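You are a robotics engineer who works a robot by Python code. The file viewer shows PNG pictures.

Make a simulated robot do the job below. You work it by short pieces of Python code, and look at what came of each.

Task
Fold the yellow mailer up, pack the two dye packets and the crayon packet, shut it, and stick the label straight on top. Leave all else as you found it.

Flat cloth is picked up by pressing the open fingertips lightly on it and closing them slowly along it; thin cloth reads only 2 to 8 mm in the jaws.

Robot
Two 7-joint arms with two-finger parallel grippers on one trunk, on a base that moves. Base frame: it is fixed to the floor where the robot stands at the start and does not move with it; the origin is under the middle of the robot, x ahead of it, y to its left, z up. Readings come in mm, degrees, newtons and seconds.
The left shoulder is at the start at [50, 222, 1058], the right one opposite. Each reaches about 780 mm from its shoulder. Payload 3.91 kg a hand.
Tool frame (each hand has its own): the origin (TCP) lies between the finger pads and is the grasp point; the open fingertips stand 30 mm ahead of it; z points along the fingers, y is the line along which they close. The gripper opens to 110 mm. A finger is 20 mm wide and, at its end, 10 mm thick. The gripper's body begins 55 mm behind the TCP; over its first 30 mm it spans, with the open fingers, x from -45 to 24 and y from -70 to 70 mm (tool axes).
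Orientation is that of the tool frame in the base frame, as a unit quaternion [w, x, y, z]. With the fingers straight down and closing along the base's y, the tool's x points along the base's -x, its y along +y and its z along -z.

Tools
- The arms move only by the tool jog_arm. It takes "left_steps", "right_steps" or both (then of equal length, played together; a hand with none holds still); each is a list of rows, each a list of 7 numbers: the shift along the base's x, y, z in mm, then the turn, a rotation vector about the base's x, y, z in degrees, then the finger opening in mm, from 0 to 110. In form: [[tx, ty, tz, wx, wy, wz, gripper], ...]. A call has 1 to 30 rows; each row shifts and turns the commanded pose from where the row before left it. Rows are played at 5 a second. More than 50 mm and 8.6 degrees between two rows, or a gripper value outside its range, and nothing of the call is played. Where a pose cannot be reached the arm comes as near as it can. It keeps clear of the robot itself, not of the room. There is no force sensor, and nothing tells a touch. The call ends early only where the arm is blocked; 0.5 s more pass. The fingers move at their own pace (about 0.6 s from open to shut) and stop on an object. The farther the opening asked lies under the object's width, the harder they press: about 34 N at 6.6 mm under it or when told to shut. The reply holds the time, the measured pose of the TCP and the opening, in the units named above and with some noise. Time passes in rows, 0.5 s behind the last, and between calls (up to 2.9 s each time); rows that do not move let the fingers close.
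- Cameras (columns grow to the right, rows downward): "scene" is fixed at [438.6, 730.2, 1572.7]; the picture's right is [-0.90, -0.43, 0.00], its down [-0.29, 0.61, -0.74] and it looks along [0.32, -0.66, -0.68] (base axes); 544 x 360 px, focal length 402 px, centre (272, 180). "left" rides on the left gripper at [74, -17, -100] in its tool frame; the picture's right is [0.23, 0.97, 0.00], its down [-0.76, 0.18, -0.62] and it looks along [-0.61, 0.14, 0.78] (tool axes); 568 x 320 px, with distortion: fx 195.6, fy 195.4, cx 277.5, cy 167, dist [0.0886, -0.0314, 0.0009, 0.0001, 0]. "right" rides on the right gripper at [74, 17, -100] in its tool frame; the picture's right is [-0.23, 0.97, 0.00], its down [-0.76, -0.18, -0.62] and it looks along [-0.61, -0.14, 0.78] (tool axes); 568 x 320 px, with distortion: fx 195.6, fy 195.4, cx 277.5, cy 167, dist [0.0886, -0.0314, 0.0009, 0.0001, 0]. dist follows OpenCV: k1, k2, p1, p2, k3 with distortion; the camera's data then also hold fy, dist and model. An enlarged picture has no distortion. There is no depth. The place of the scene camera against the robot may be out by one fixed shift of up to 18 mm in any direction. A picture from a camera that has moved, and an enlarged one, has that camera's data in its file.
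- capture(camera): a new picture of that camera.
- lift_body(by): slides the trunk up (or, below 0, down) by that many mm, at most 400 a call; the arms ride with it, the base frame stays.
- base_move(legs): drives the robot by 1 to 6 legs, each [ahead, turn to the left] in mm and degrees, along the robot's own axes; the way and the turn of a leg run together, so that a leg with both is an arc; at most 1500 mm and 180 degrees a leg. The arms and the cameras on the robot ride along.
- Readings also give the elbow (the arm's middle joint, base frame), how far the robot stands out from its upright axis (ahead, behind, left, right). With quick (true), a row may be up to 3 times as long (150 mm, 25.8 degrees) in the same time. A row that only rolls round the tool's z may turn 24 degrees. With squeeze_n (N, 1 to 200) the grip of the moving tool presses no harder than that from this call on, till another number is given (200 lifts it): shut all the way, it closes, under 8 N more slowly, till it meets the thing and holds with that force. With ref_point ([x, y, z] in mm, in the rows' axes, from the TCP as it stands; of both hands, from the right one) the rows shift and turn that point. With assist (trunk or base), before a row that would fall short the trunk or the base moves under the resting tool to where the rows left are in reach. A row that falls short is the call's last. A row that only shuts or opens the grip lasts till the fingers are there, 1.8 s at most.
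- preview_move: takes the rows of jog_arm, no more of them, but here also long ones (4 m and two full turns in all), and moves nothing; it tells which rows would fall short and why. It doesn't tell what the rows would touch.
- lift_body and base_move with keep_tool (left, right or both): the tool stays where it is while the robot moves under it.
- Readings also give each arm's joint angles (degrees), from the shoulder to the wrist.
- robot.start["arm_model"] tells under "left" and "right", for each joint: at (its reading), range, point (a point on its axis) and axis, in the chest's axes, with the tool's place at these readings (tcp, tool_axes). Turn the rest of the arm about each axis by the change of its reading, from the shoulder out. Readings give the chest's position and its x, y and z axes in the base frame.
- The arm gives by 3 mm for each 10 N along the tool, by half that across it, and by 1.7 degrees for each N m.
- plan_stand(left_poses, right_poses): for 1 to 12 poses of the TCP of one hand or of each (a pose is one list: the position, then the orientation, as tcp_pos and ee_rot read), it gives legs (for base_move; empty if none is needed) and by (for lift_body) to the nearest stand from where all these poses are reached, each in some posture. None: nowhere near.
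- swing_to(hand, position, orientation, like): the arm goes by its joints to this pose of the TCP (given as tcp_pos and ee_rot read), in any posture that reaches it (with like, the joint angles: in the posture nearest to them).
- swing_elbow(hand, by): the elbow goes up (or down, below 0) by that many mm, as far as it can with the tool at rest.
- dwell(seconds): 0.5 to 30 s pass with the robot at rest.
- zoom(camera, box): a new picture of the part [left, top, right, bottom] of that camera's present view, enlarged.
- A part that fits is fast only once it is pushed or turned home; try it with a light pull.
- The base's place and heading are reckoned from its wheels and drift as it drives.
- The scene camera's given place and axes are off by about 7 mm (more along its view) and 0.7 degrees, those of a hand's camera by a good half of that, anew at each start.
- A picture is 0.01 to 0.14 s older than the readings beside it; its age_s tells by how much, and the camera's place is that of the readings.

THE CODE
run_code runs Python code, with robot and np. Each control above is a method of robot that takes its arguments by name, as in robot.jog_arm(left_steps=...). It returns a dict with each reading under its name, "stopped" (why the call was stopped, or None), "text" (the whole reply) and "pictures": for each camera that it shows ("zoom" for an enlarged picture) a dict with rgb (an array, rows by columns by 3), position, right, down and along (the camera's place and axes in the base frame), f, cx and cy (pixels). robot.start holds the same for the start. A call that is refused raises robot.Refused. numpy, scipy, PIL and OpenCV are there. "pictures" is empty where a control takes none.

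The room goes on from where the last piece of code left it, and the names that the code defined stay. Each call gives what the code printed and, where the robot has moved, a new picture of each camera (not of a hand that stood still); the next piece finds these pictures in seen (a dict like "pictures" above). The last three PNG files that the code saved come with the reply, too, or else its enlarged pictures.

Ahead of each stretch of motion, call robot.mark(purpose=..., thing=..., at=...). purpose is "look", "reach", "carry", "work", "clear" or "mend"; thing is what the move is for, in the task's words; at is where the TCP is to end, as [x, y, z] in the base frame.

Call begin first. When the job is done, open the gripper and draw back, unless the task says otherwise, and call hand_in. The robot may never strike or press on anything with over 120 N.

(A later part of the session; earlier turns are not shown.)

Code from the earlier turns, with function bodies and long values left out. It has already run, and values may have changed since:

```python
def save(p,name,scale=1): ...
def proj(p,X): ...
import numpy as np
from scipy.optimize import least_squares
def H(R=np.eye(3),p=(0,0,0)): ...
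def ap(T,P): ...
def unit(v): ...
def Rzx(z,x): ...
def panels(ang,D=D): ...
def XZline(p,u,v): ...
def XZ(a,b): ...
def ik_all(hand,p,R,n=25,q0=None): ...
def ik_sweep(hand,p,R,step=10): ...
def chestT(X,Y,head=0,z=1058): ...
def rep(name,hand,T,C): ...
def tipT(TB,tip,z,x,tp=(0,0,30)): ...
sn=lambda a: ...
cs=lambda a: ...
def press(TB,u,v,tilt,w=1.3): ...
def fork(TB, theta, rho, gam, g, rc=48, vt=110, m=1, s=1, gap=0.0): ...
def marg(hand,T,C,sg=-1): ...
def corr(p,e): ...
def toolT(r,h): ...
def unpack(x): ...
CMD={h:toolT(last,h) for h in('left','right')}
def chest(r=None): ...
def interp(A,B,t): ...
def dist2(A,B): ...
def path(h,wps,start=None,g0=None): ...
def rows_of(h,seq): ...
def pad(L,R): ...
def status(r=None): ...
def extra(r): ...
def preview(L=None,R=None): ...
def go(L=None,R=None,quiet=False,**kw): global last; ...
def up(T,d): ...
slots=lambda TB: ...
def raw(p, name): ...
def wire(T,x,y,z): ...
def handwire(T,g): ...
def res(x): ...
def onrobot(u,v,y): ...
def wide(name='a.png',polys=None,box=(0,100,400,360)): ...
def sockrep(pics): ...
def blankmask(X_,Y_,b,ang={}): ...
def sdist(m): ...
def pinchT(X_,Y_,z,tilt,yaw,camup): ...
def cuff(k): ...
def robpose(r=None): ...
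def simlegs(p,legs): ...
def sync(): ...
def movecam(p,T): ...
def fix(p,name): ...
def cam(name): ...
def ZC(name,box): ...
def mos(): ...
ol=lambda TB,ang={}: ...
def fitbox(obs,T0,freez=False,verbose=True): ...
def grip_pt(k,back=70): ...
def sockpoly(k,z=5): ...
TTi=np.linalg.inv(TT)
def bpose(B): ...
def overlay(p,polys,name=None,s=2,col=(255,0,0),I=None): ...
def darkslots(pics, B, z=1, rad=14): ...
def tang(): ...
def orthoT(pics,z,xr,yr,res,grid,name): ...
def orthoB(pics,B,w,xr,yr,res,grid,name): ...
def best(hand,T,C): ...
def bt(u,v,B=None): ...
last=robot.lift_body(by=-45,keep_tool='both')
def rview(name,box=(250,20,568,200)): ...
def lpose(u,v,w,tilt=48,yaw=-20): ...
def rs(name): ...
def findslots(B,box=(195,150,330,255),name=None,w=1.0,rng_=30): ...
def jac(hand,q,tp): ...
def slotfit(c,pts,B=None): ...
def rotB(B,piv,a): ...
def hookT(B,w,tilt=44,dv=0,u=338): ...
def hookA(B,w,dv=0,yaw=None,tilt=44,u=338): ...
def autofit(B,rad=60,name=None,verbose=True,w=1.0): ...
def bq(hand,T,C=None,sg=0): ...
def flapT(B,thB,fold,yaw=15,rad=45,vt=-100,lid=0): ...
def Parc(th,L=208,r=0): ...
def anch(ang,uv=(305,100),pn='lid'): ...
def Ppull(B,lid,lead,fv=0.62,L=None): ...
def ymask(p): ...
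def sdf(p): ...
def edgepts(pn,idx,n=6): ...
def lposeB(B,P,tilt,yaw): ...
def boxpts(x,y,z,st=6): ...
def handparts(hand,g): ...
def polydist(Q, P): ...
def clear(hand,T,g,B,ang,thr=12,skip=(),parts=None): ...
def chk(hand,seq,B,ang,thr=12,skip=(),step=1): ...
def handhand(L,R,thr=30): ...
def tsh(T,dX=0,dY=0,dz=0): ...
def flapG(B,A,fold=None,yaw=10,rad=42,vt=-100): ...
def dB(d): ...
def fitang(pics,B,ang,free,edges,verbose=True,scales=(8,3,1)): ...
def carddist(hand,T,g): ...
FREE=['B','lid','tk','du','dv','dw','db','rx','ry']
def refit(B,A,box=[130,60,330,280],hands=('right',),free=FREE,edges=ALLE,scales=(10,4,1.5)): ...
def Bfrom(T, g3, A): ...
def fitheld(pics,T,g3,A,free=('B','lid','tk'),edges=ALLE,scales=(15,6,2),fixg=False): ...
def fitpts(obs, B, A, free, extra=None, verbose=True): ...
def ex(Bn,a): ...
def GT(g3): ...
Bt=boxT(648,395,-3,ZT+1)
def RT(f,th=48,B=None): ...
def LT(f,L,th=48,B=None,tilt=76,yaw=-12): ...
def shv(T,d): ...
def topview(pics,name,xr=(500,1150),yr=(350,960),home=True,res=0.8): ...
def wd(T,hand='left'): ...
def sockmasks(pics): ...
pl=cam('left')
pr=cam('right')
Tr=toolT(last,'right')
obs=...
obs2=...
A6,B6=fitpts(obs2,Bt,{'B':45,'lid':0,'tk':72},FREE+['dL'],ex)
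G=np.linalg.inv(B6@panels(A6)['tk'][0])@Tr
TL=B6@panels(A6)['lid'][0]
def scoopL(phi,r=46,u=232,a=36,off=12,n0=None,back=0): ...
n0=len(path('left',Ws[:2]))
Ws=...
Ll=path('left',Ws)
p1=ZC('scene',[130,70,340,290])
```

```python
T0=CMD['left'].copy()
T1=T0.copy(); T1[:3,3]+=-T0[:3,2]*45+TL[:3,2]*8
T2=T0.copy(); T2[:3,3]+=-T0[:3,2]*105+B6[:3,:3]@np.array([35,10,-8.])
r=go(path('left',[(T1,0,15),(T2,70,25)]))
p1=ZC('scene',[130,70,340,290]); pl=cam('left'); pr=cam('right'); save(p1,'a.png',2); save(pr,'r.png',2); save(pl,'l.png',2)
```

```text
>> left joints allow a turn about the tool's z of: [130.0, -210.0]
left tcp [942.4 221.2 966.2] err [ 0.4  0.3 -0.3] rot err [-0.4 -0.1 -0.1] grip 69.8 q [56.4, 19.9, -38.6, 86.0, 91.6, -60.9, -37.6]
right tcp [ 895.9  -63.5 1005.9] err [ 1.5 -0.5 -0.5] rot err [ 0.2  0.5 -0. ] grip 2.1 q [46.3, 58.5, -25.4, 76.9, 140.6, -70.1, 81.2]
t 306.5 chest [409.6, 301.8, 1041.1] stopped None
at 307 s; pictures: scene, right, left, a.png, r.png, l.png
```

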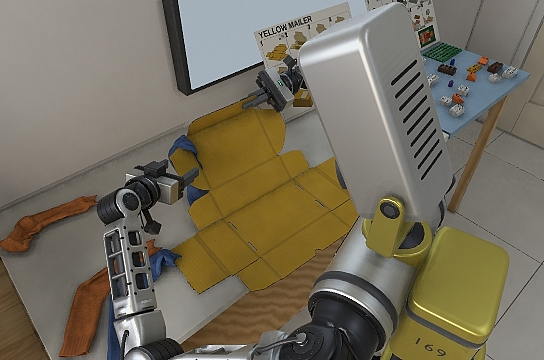

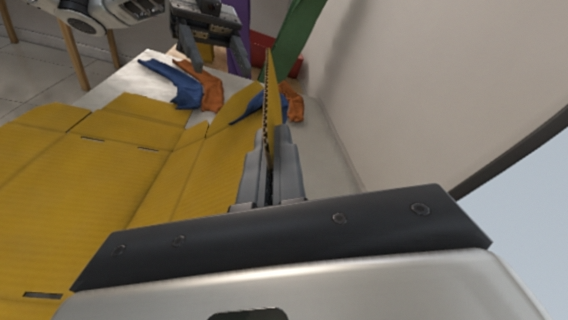

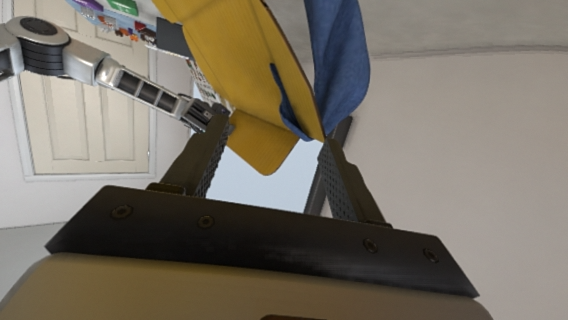

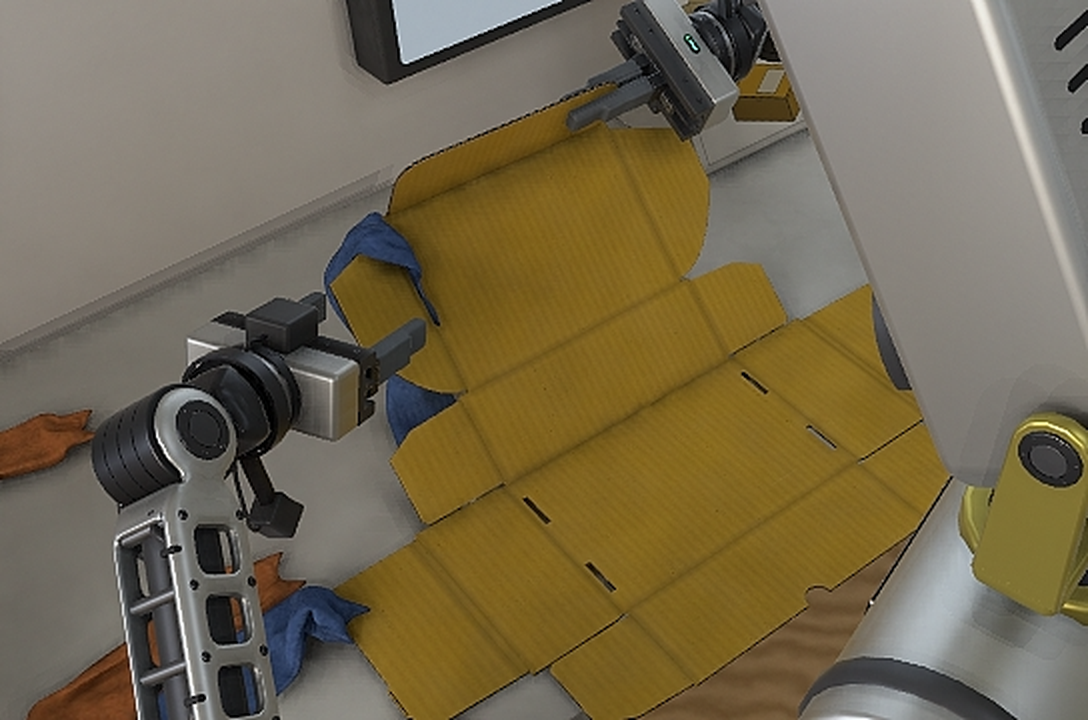

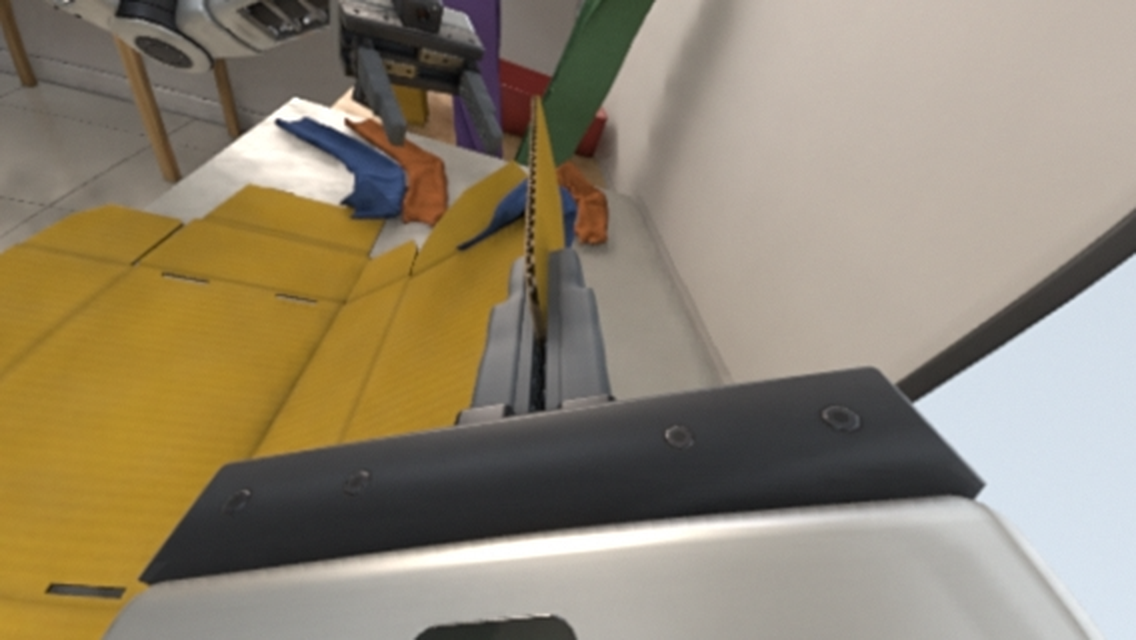

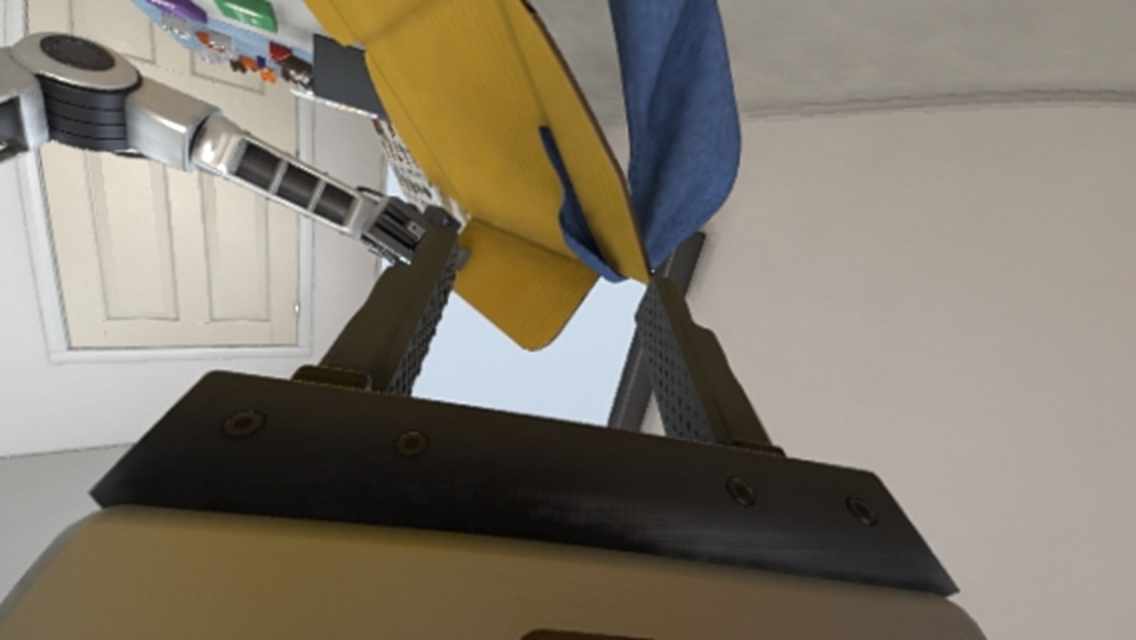

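```python
Tr=toolT(last,'right')
obs=[(p1,(537,510),'base',(40.4,111.5)),(p1,(599,577),'base',(-40.4,111.5)),(p1,(754,382),'base',(40.4,-111.5)),(p1,(821,436),'base',(-40.4,-111.5)),
 (p1,(328,286),'dL',(275.5,177)),(p1,(758,264),'eBR',(137,-187.5)),(p1,(391,460),'eBL',(137,187.5)),(p1,(387,213),'tk',(305,103.5)),(p1,(681,279),'lid',(155.5,-108.5)),
 (pr,(185,278),'base',(-40.4,111.5)),(pr,(296,298),'base',(40.4,111.5)),(pr,(86,591),'base',(40.4,-111.5)),(pl,(650,283),'dL',(275.5,177)),(pr,(515,163),'dL',(275.5,177)),(pr,(414,240),'eBL',(137,187.5))]
A7,B7=fitpts(obs,B6,dict(A6,dL=20),FREE+['dL'],ex); TL=B7@panels(A7)['lid'][0]
def tri2(obs):
    s_=least_squares(lambda X:np.concatenate([proj(p,X)*2-np.array(px) for p,px in obs]),ap(B7,(150,100,100))); return s_.x,np.abs(s_.fun).max().round(1)
X,e_=tri2([(p1,(438,326)),(pr,(459,248)),(pl,(543,127))]); print(ap(np.linalg.inv(TL),X),e_)
overlay(pl,ol(B7,A7),'l.png')
save(ZC('scene',[158,125,218,200]),'b.png',2); save(ZC('left',[250,40,360,160]),'c.png',2)
```

```text
{'B': 39.1, 'lid': 8.9, 'tk': 69.9, 'du': -3.6, 'dv': -1.0, 'dw': 1.4, 'db': 0.2, 'rx': 0.1, 'ry': -1.2, 'dL': 16.7} res [ 2. -1.  3. -2.  2.  0.  2.  0.  1. -2.  2. -0. -1.  0.  1.  5.  0.  3. -0.  1. -0.  1.  1. -1.  6.  5. -0. -2.  1.  3. -0.  1. -0.]
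[212.8 107.7   7.6] 0.9
at 311 s; pictures: l.png, b.png, c.png
```

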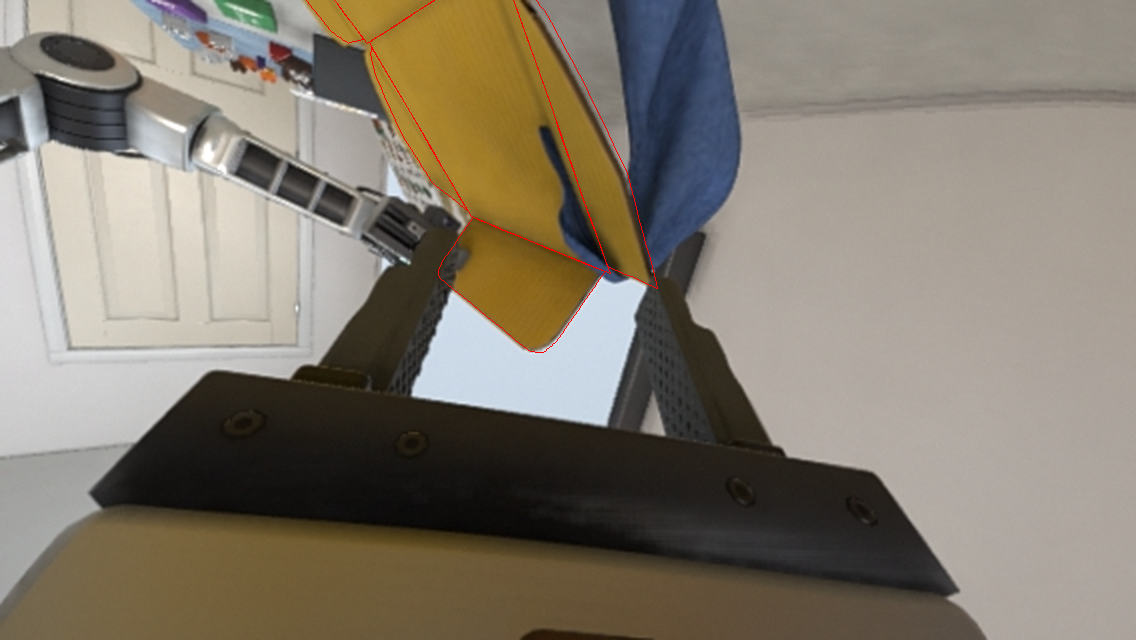

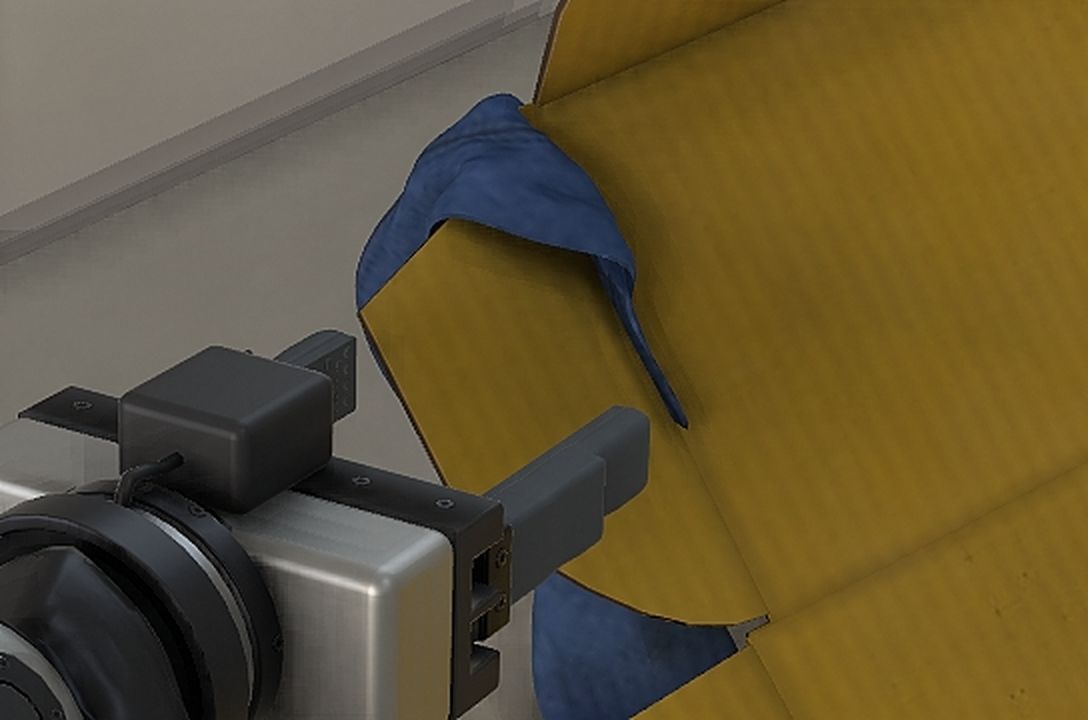

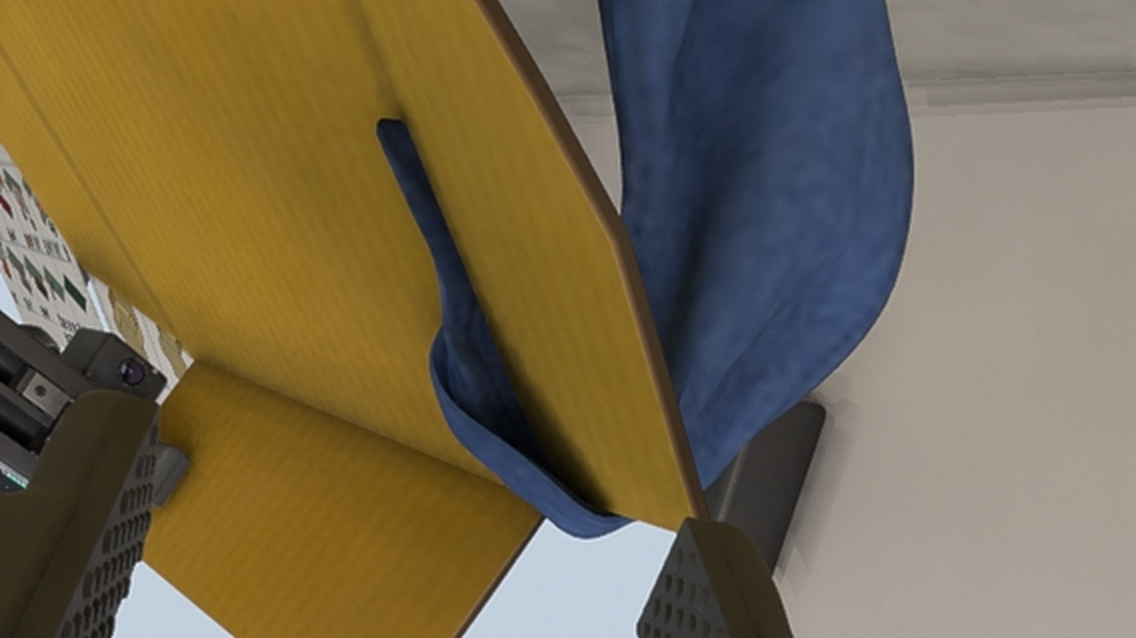

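```python
def finT(u,v,n): return TL@H(Rzx((0,0,-1),(-1,0,0)),(u,v,n+30))
Tg=finT(250,108,4); print(bq('left',Tg,sg=-1),dist2(CMD['left'],finT(250,110,50)))
Tm=interp(CMD['left'],finT(250,110,55),.5); Tm[:3,3]+=TL[:3,2]*18
Ll=path('left',[(Tm,55,35),(finT(250,110,48),44,35),(finT(250,109,20),40,20),(Tg,38,10)])
chk('left',Ll,B7,A7,8); handhand(Ll,None); preview(Ll)
robot.mark(purpose='mend',thing='pinch the toe of the caught blue sock',at=Tg[:3,3].tolist())
r=go(Ll+[(Tg,g_) for g_ in(28,18,8,0,0,0)])
save(cam('left'),'l.png',2); save(ZC('scene',[140,110,240,220]),'b.png',2)
```

```text
(25, [101, 2, -98, 83, 56, -65, 74]) (np.float64(83.55871636304525), np.float64(63.092616345208405))
left 10 [('f+', 'dL', 3)]
left 11 [('f+', 'dL', 0), ('f-', 'lid', 4)]
hand-hand min 99 at row 11
preview 12 rows: every row is in reach
>> left joints allow a turn about the tool's z of: [260.0, -110.0]
left tcp [941.2 126.2 947.3] err [-0.6 -1.   1.8] rot err [ 0.2 -0.3 -0. ] grip 3.7 q [71.5, -3.8, -61.6, 83.1, 26.1, -85.7, 50.2]
right tcp [ 895.9  -63.4 1006.4] err [ 1.5 -0.4  0. ] rot err [0.1 0.4 0. ] grip 2.1 q [46.3, 58.5, -25.4, 76.9, 140.6, -70.1, 81.1]
t 315.1 chest [409.5, 302.0, 1041.4] stopped None
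at 316 s; pictures: scene, left, l.png, b.png
```

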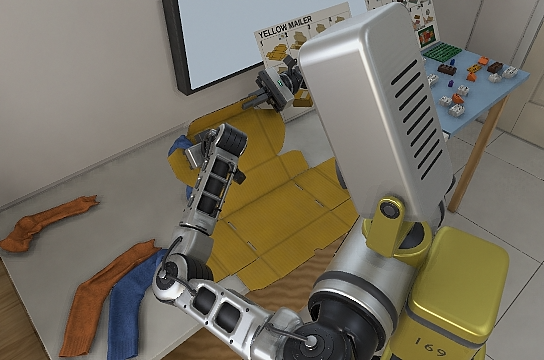

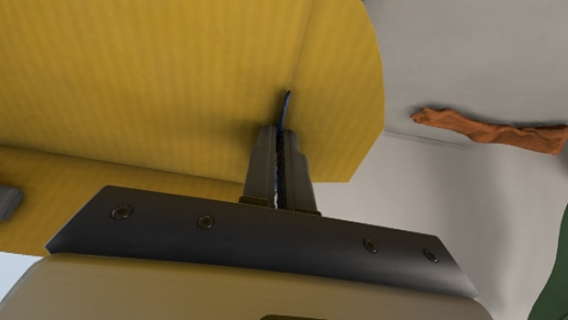

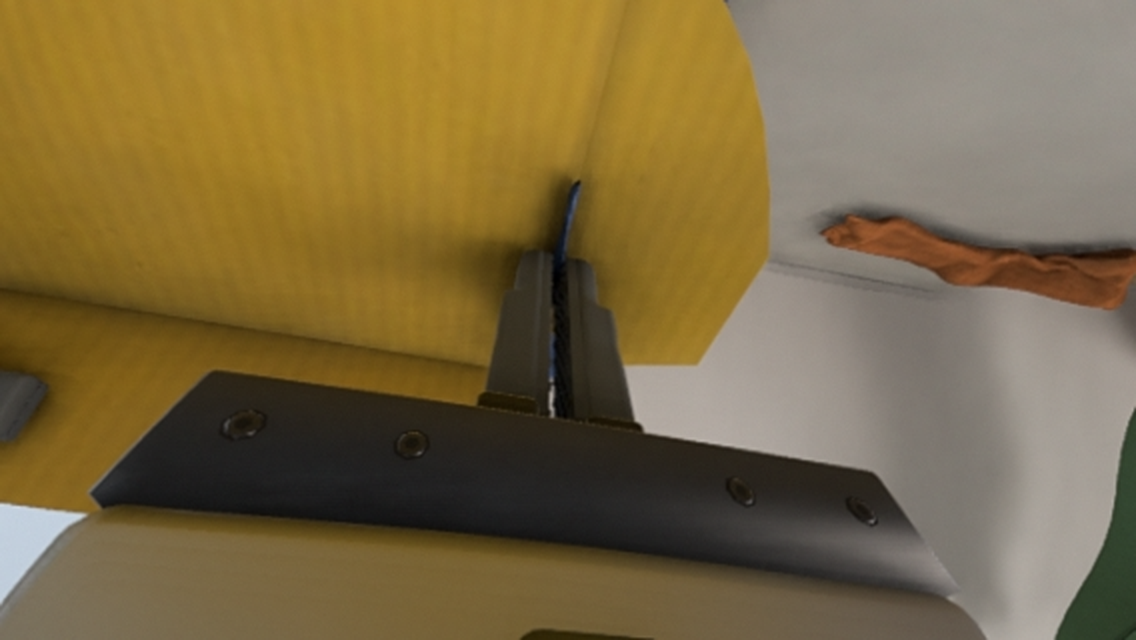

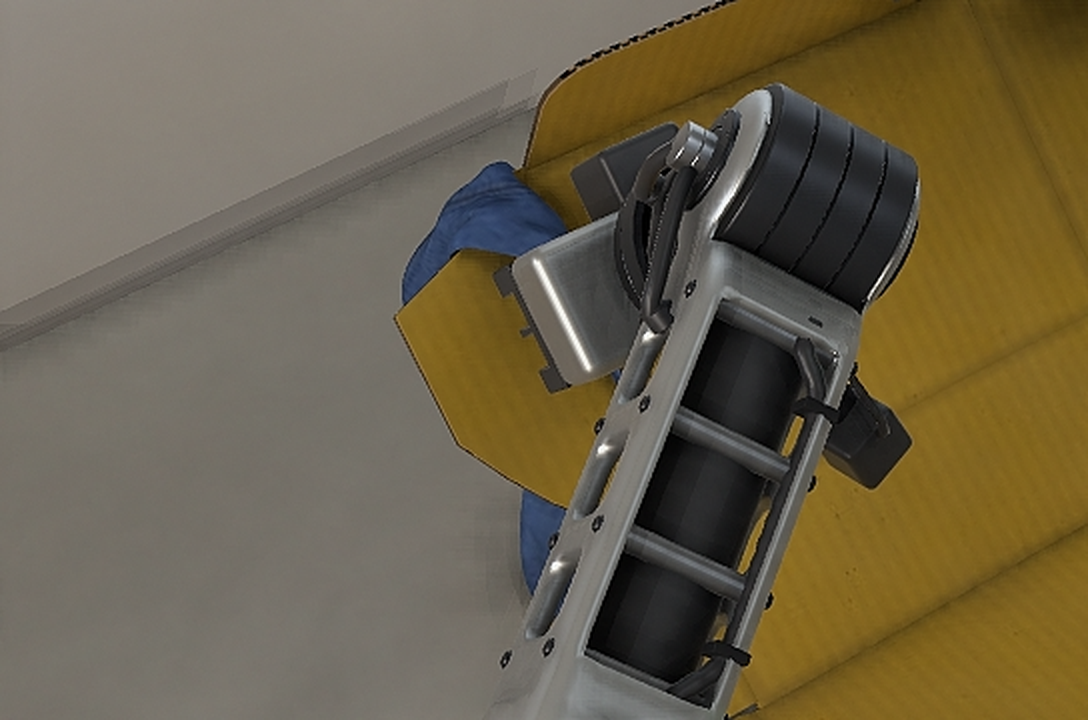

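```python
r=go(path('left',[(finT(256,112,32),0,5)]))
save(cam('left'),'l.png',2); save(ZC('scene',[140,110,240,220]),'b.png',2); save(ZC('right',[190,40,330,150]),'r.png',2)
```

```text
>> left joints allow a turn about the tool's z of: [260.0, -110.0]
left tcp [927.7 137.  966.5] err [-0.5 -1.  -2.1] rot err [ 0.2 -0.3  0.1] grip 3.7 q [73.9, -2.3, -60.9, 87.1, 28.8, -89.8, 51.3]
right tcp [ 894.3  -61.4 1009.6] err [-0.1  1.6  3.2] rot err [ 1.1 -0.   1.1] grip 2.1 q [47.0, 57.9, -25.3, 76.1, 141.4, -71.5, 81.2]
t 320.7 chest [410.0, 302.3, 1038.1] stopped None
at 322 s; pictures: scene, left, l.png, b.png, r.png
```

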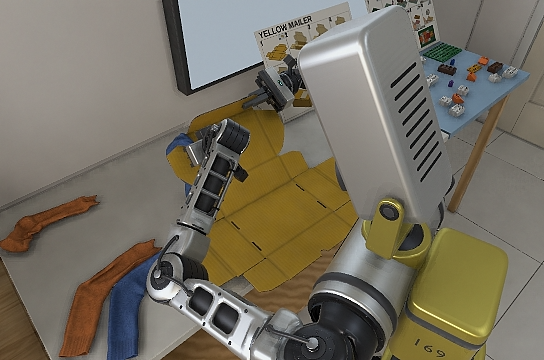

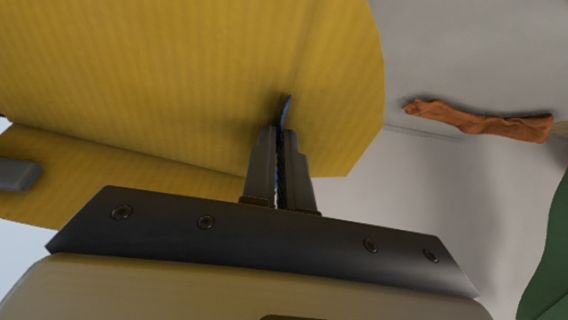

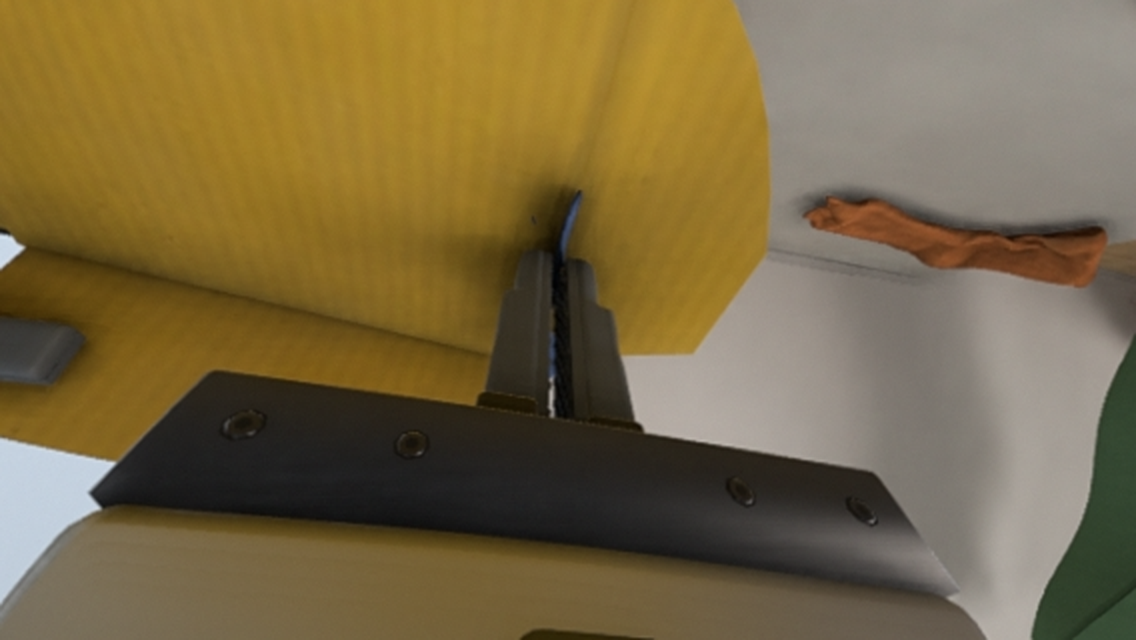

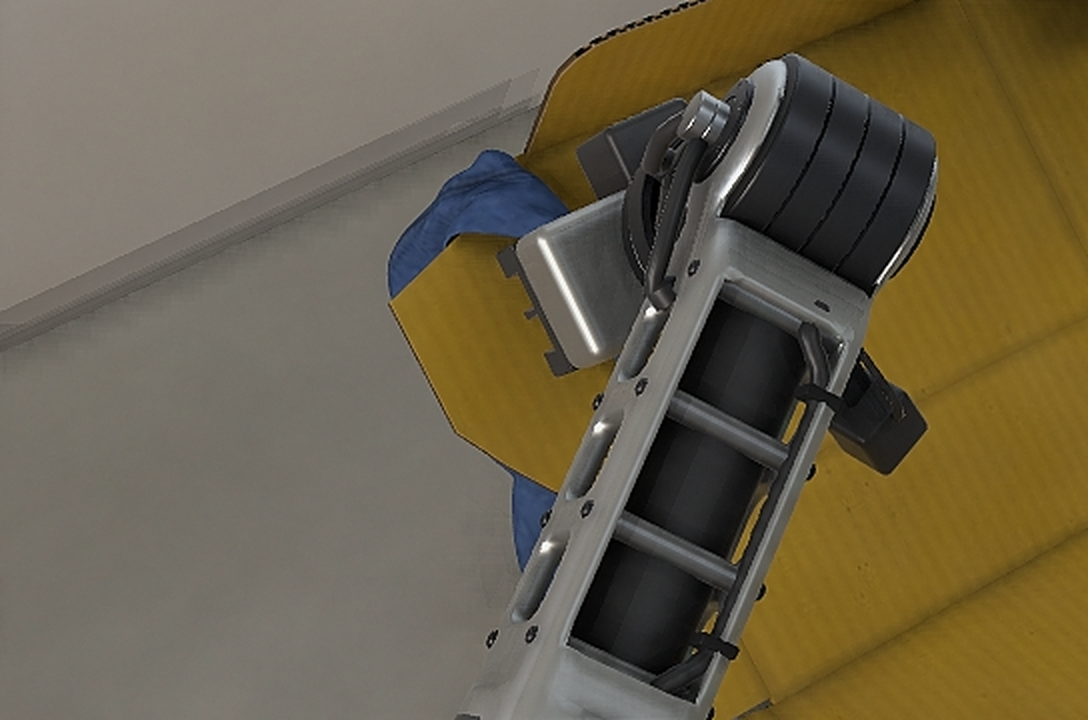

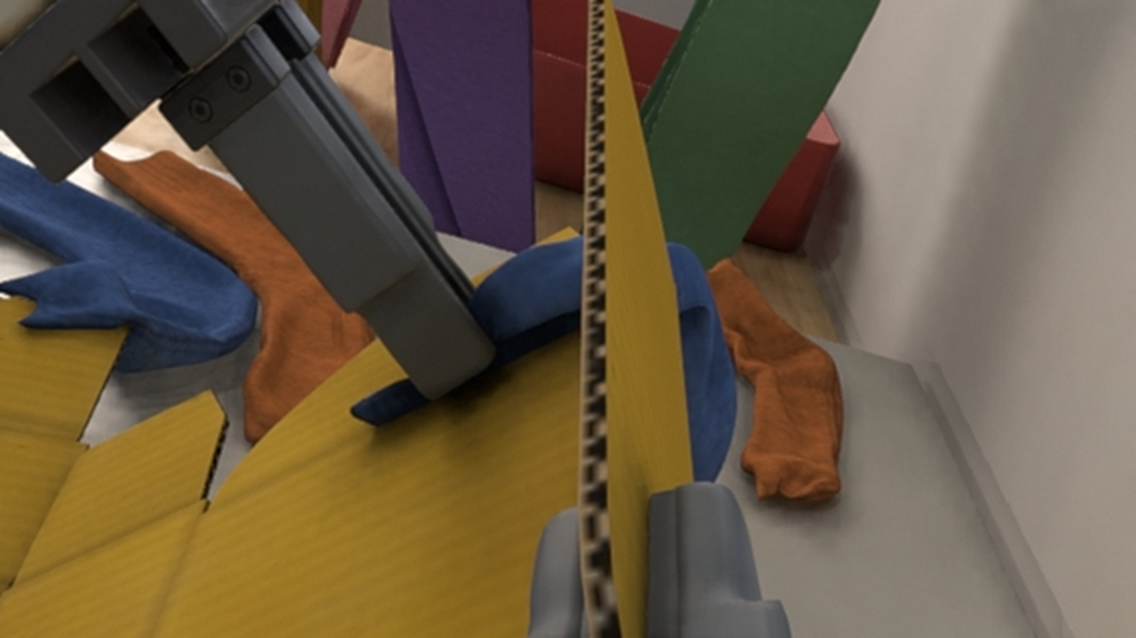

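```python
pb=ZC('scene',[140,110,240,220]); pl=cam('left'); pr=cam('right'); p1=ZC('scene',[130,70,340,290])
obs=[(pl,(693,353),'dL',(275.5,177)),(pl,(767,258),'dL',(221.5,177)),(pl,(25,248),'lid',(305,-108.5)),(pb,(389,301),'dL',(275.5,177)),(pb,(456,433),'dL',(221.5,177)),(pb,(526,152),'lid',(305,103.5))]
Tr=toolT(last,'right')
def ex2(Bn,a): 
    Q=TTi@Bn; return np.r_[ex(Bn,a),(Q[2,3]-806)*.3,(a['B']-39)*.5]
A8,B8=fitpts(obs,B7,A7,FREE+['dL'],ex2); TL=B8@panels(A8)['lid'][0]
print((np.linalg.inv(TL)@toolT(last,'left')).round(2)); print((np.linalg.inv(B8@panels(A8)['tk'][0])@Tr).round(2))
overlay(p1,ol(B8,A8),'a.png'); overlay(pr,ol(B8,A8),'r.png'); save(ZC('left',[240,70,330,140]),'l.png',2)
```

```text
{'B': 39.0, 'lid': -5.1, 'tk': 78.4, 'du': -8.1, 'dv': 1.3, 'dw': 2.7, 'db': 3.0, 'rx': 4.0, 'ry': -8.1, 'dL': -4.7} res [ 2. -1.  2. -6. -0. -1. -1. -3.  2. -4. -1. -1.  0. -1. -0. -0. -0.]
[[ -1.    0.    0.1 245.2]
 [ -0.    1.   -0.1 110. ]
 [ -0.1  -0.1  -1.   33.9]
 [  0.    0.    0.    1. ]]
[[  1.   -0.   -0.1 351.6]
 [  0.1  -0.    1.  -83.5]
 [ -0.   -1.   -0.    0.1]
 [  0.    0.    0.    1. ]]
at 327 s; pictures: a.png, r.png, l.png
```

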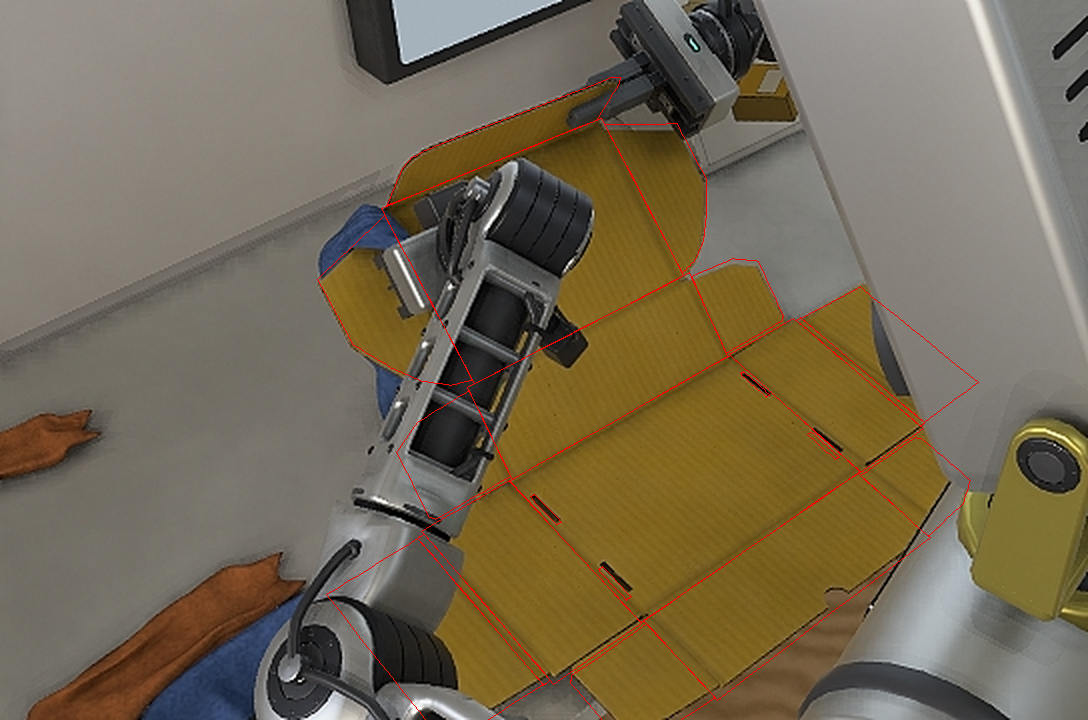

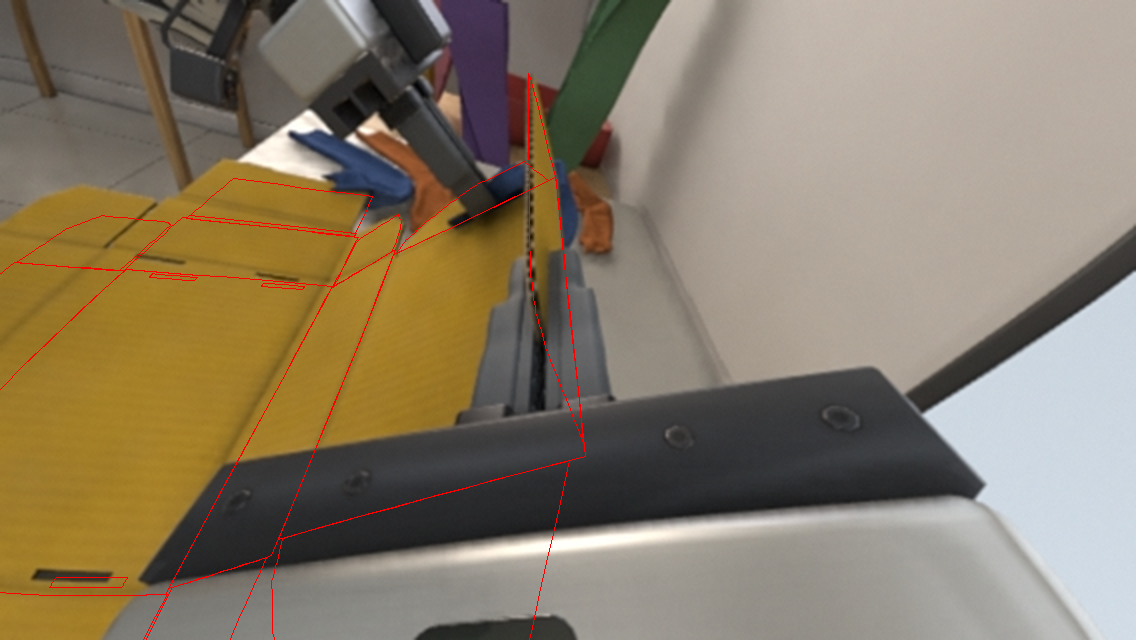

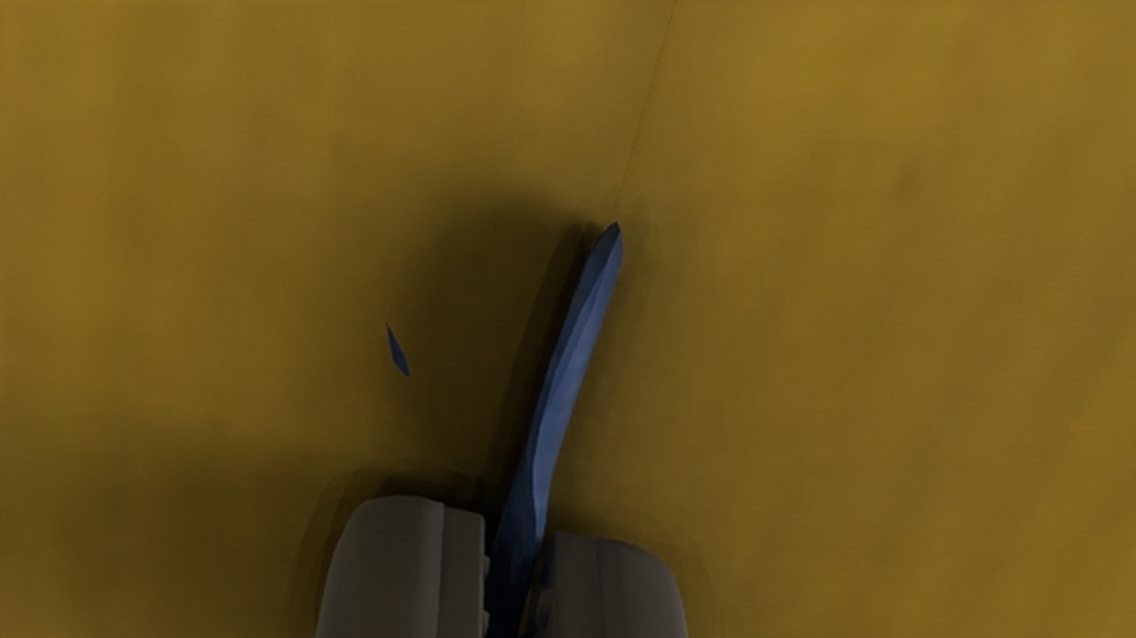

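```python
Tl=CMD['left'].copy()
def lsh(T,du=0,dv=0,dn=0): T=T.copy(); T[:3,3]+=TL[:3,:3]@np.array([du,dv,dn],float); return T
robot.mark(purpose='mend',thing='slide the blue sock out along the dust-flap crease',at=lsh(Tl,90,15,-10)[:3,3].tolist())
r=go(path('left',[(lsh(Tl,4,0,-9),0,5),(lsh(Tl,28,2,-11),0,4)]))
save(cam('left'),'l.png',2); save(ZC('scene',[140,110,240,220]),'b.png',2); save(ZC('right',[190,40,330,150]),'r.png',2)
```

```text
>> left joints allow a turn about the tool's z of: [250.0, -120.0]
left tcp [951.5 128.7 976.8] err [-3.3 -0.1 -2.7] rot err [ 0.7  0.1 -0.8] grip 3.8 q [76.4, -4.6, -59.4, 79.1, 30.7, -86.3, 46.8]
right tcp [ 898.7  -67.4 1009.9] err [ 4.3 -4.4  3.5] rot err [ 1.7 -1.1 -2.4] grip 2.6 q [44.9, 58.9, -24.0, 78.2, 141.5, -66.7, 80.7]
t 329.2 chest [410.0, 302.2, 1038.2] stopped None
at 331 s; pictures: scene, right, left, l.png, b.png, r.png
```

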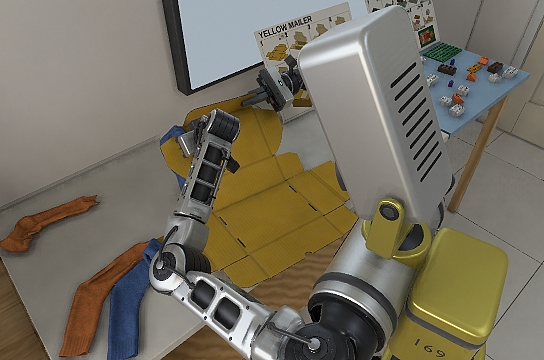

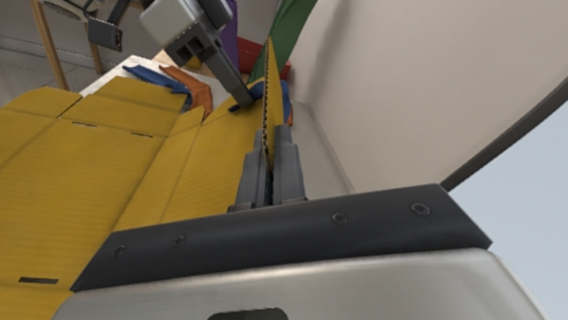

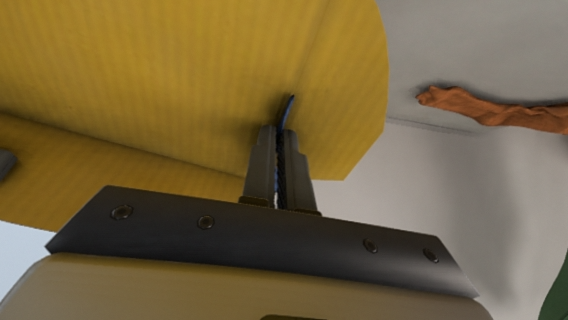

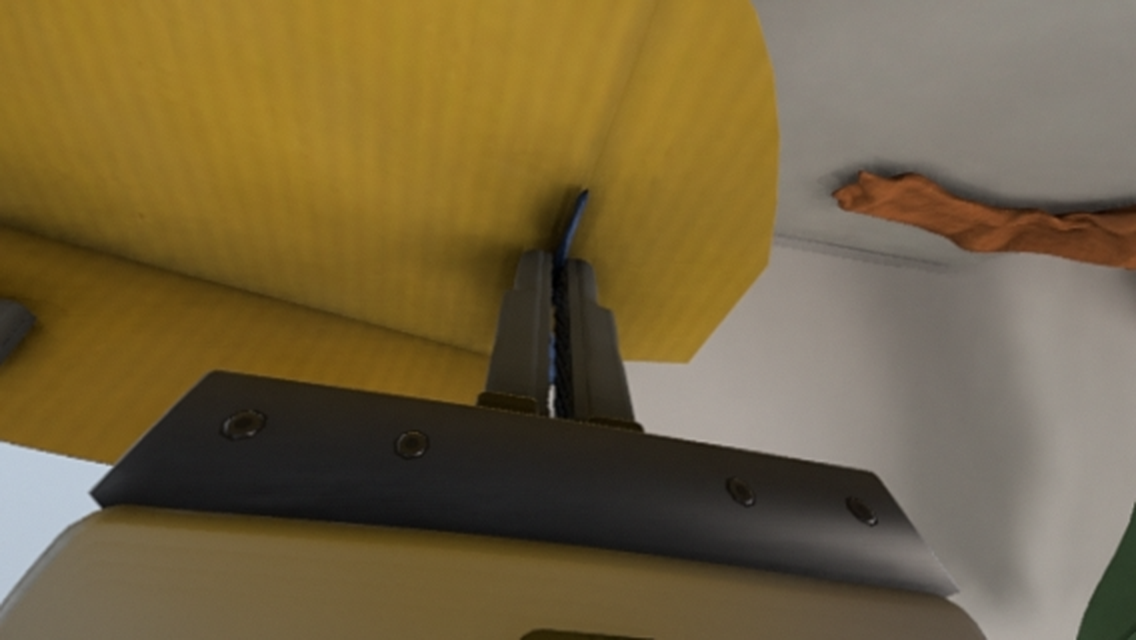

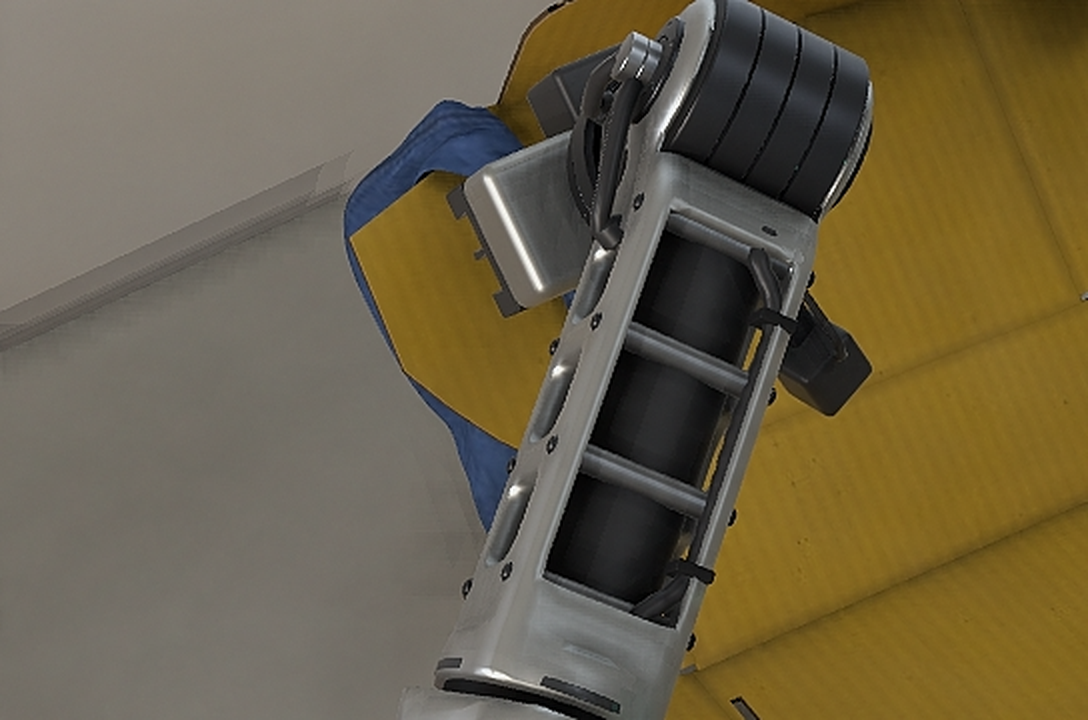

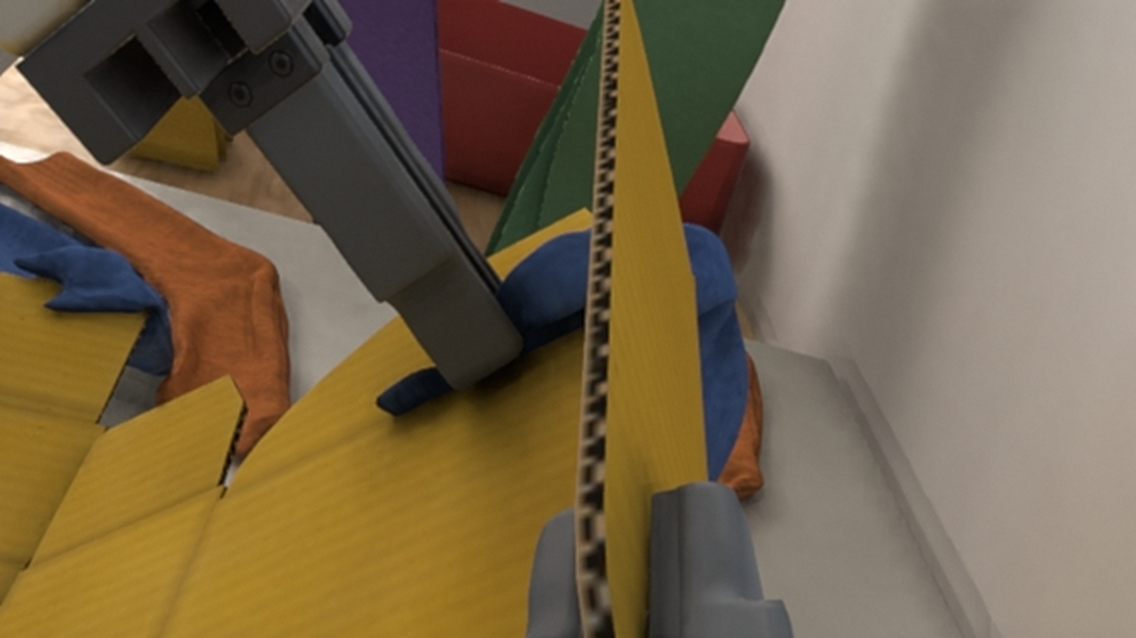

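```python
T1=lsh(Tl,6,0,-10)
robot.mark(purpose='mend',thing='let go of the tuck flap to take the dust flap',at=CMD['right'][:3,3].tolist())
Ll=path('left',[(T1,0,8)]); 
r=go(Ll,quiet=True)
r=go(None,[(CMD['right'],g_) for g_ in(30,65,100,100)])
p1=ZC('scene',[130,70,340,290]); pr=cam('right'); pl=cam('left'); save(p1,'a.png',2); save(pr,'r.png',2); save(pl,'l.png',2)
```

```text
>> left joints allow a turn about the tool's z of: [250.0, -110.0]
>> right joints allow a turn about the tool's z of: [100.0, -260.0]
left tcp [936.9 134.7 965.1] err [-1.8  0.6 -0.2] rot err [-0.3 -0.2 -0.2] grip 3.7 q [73.8, -2.8, -60.3, 84.9, 28.5, -88.0, 50.1]
right tcp [ 895.   -62.9 1006.4] err [0.6 0.1 0. ] rot err [0.1 0.2 0.1] grip 100.4 q [46.8, 58.4, -25.4, 76.7, 140.6, -70.4, 81.3]
t 333.3 chest [410.0, 302.2, 1038.2] stopped None
at 334 s; pictures: scene, right, left, a.png, r.png, l.png
```

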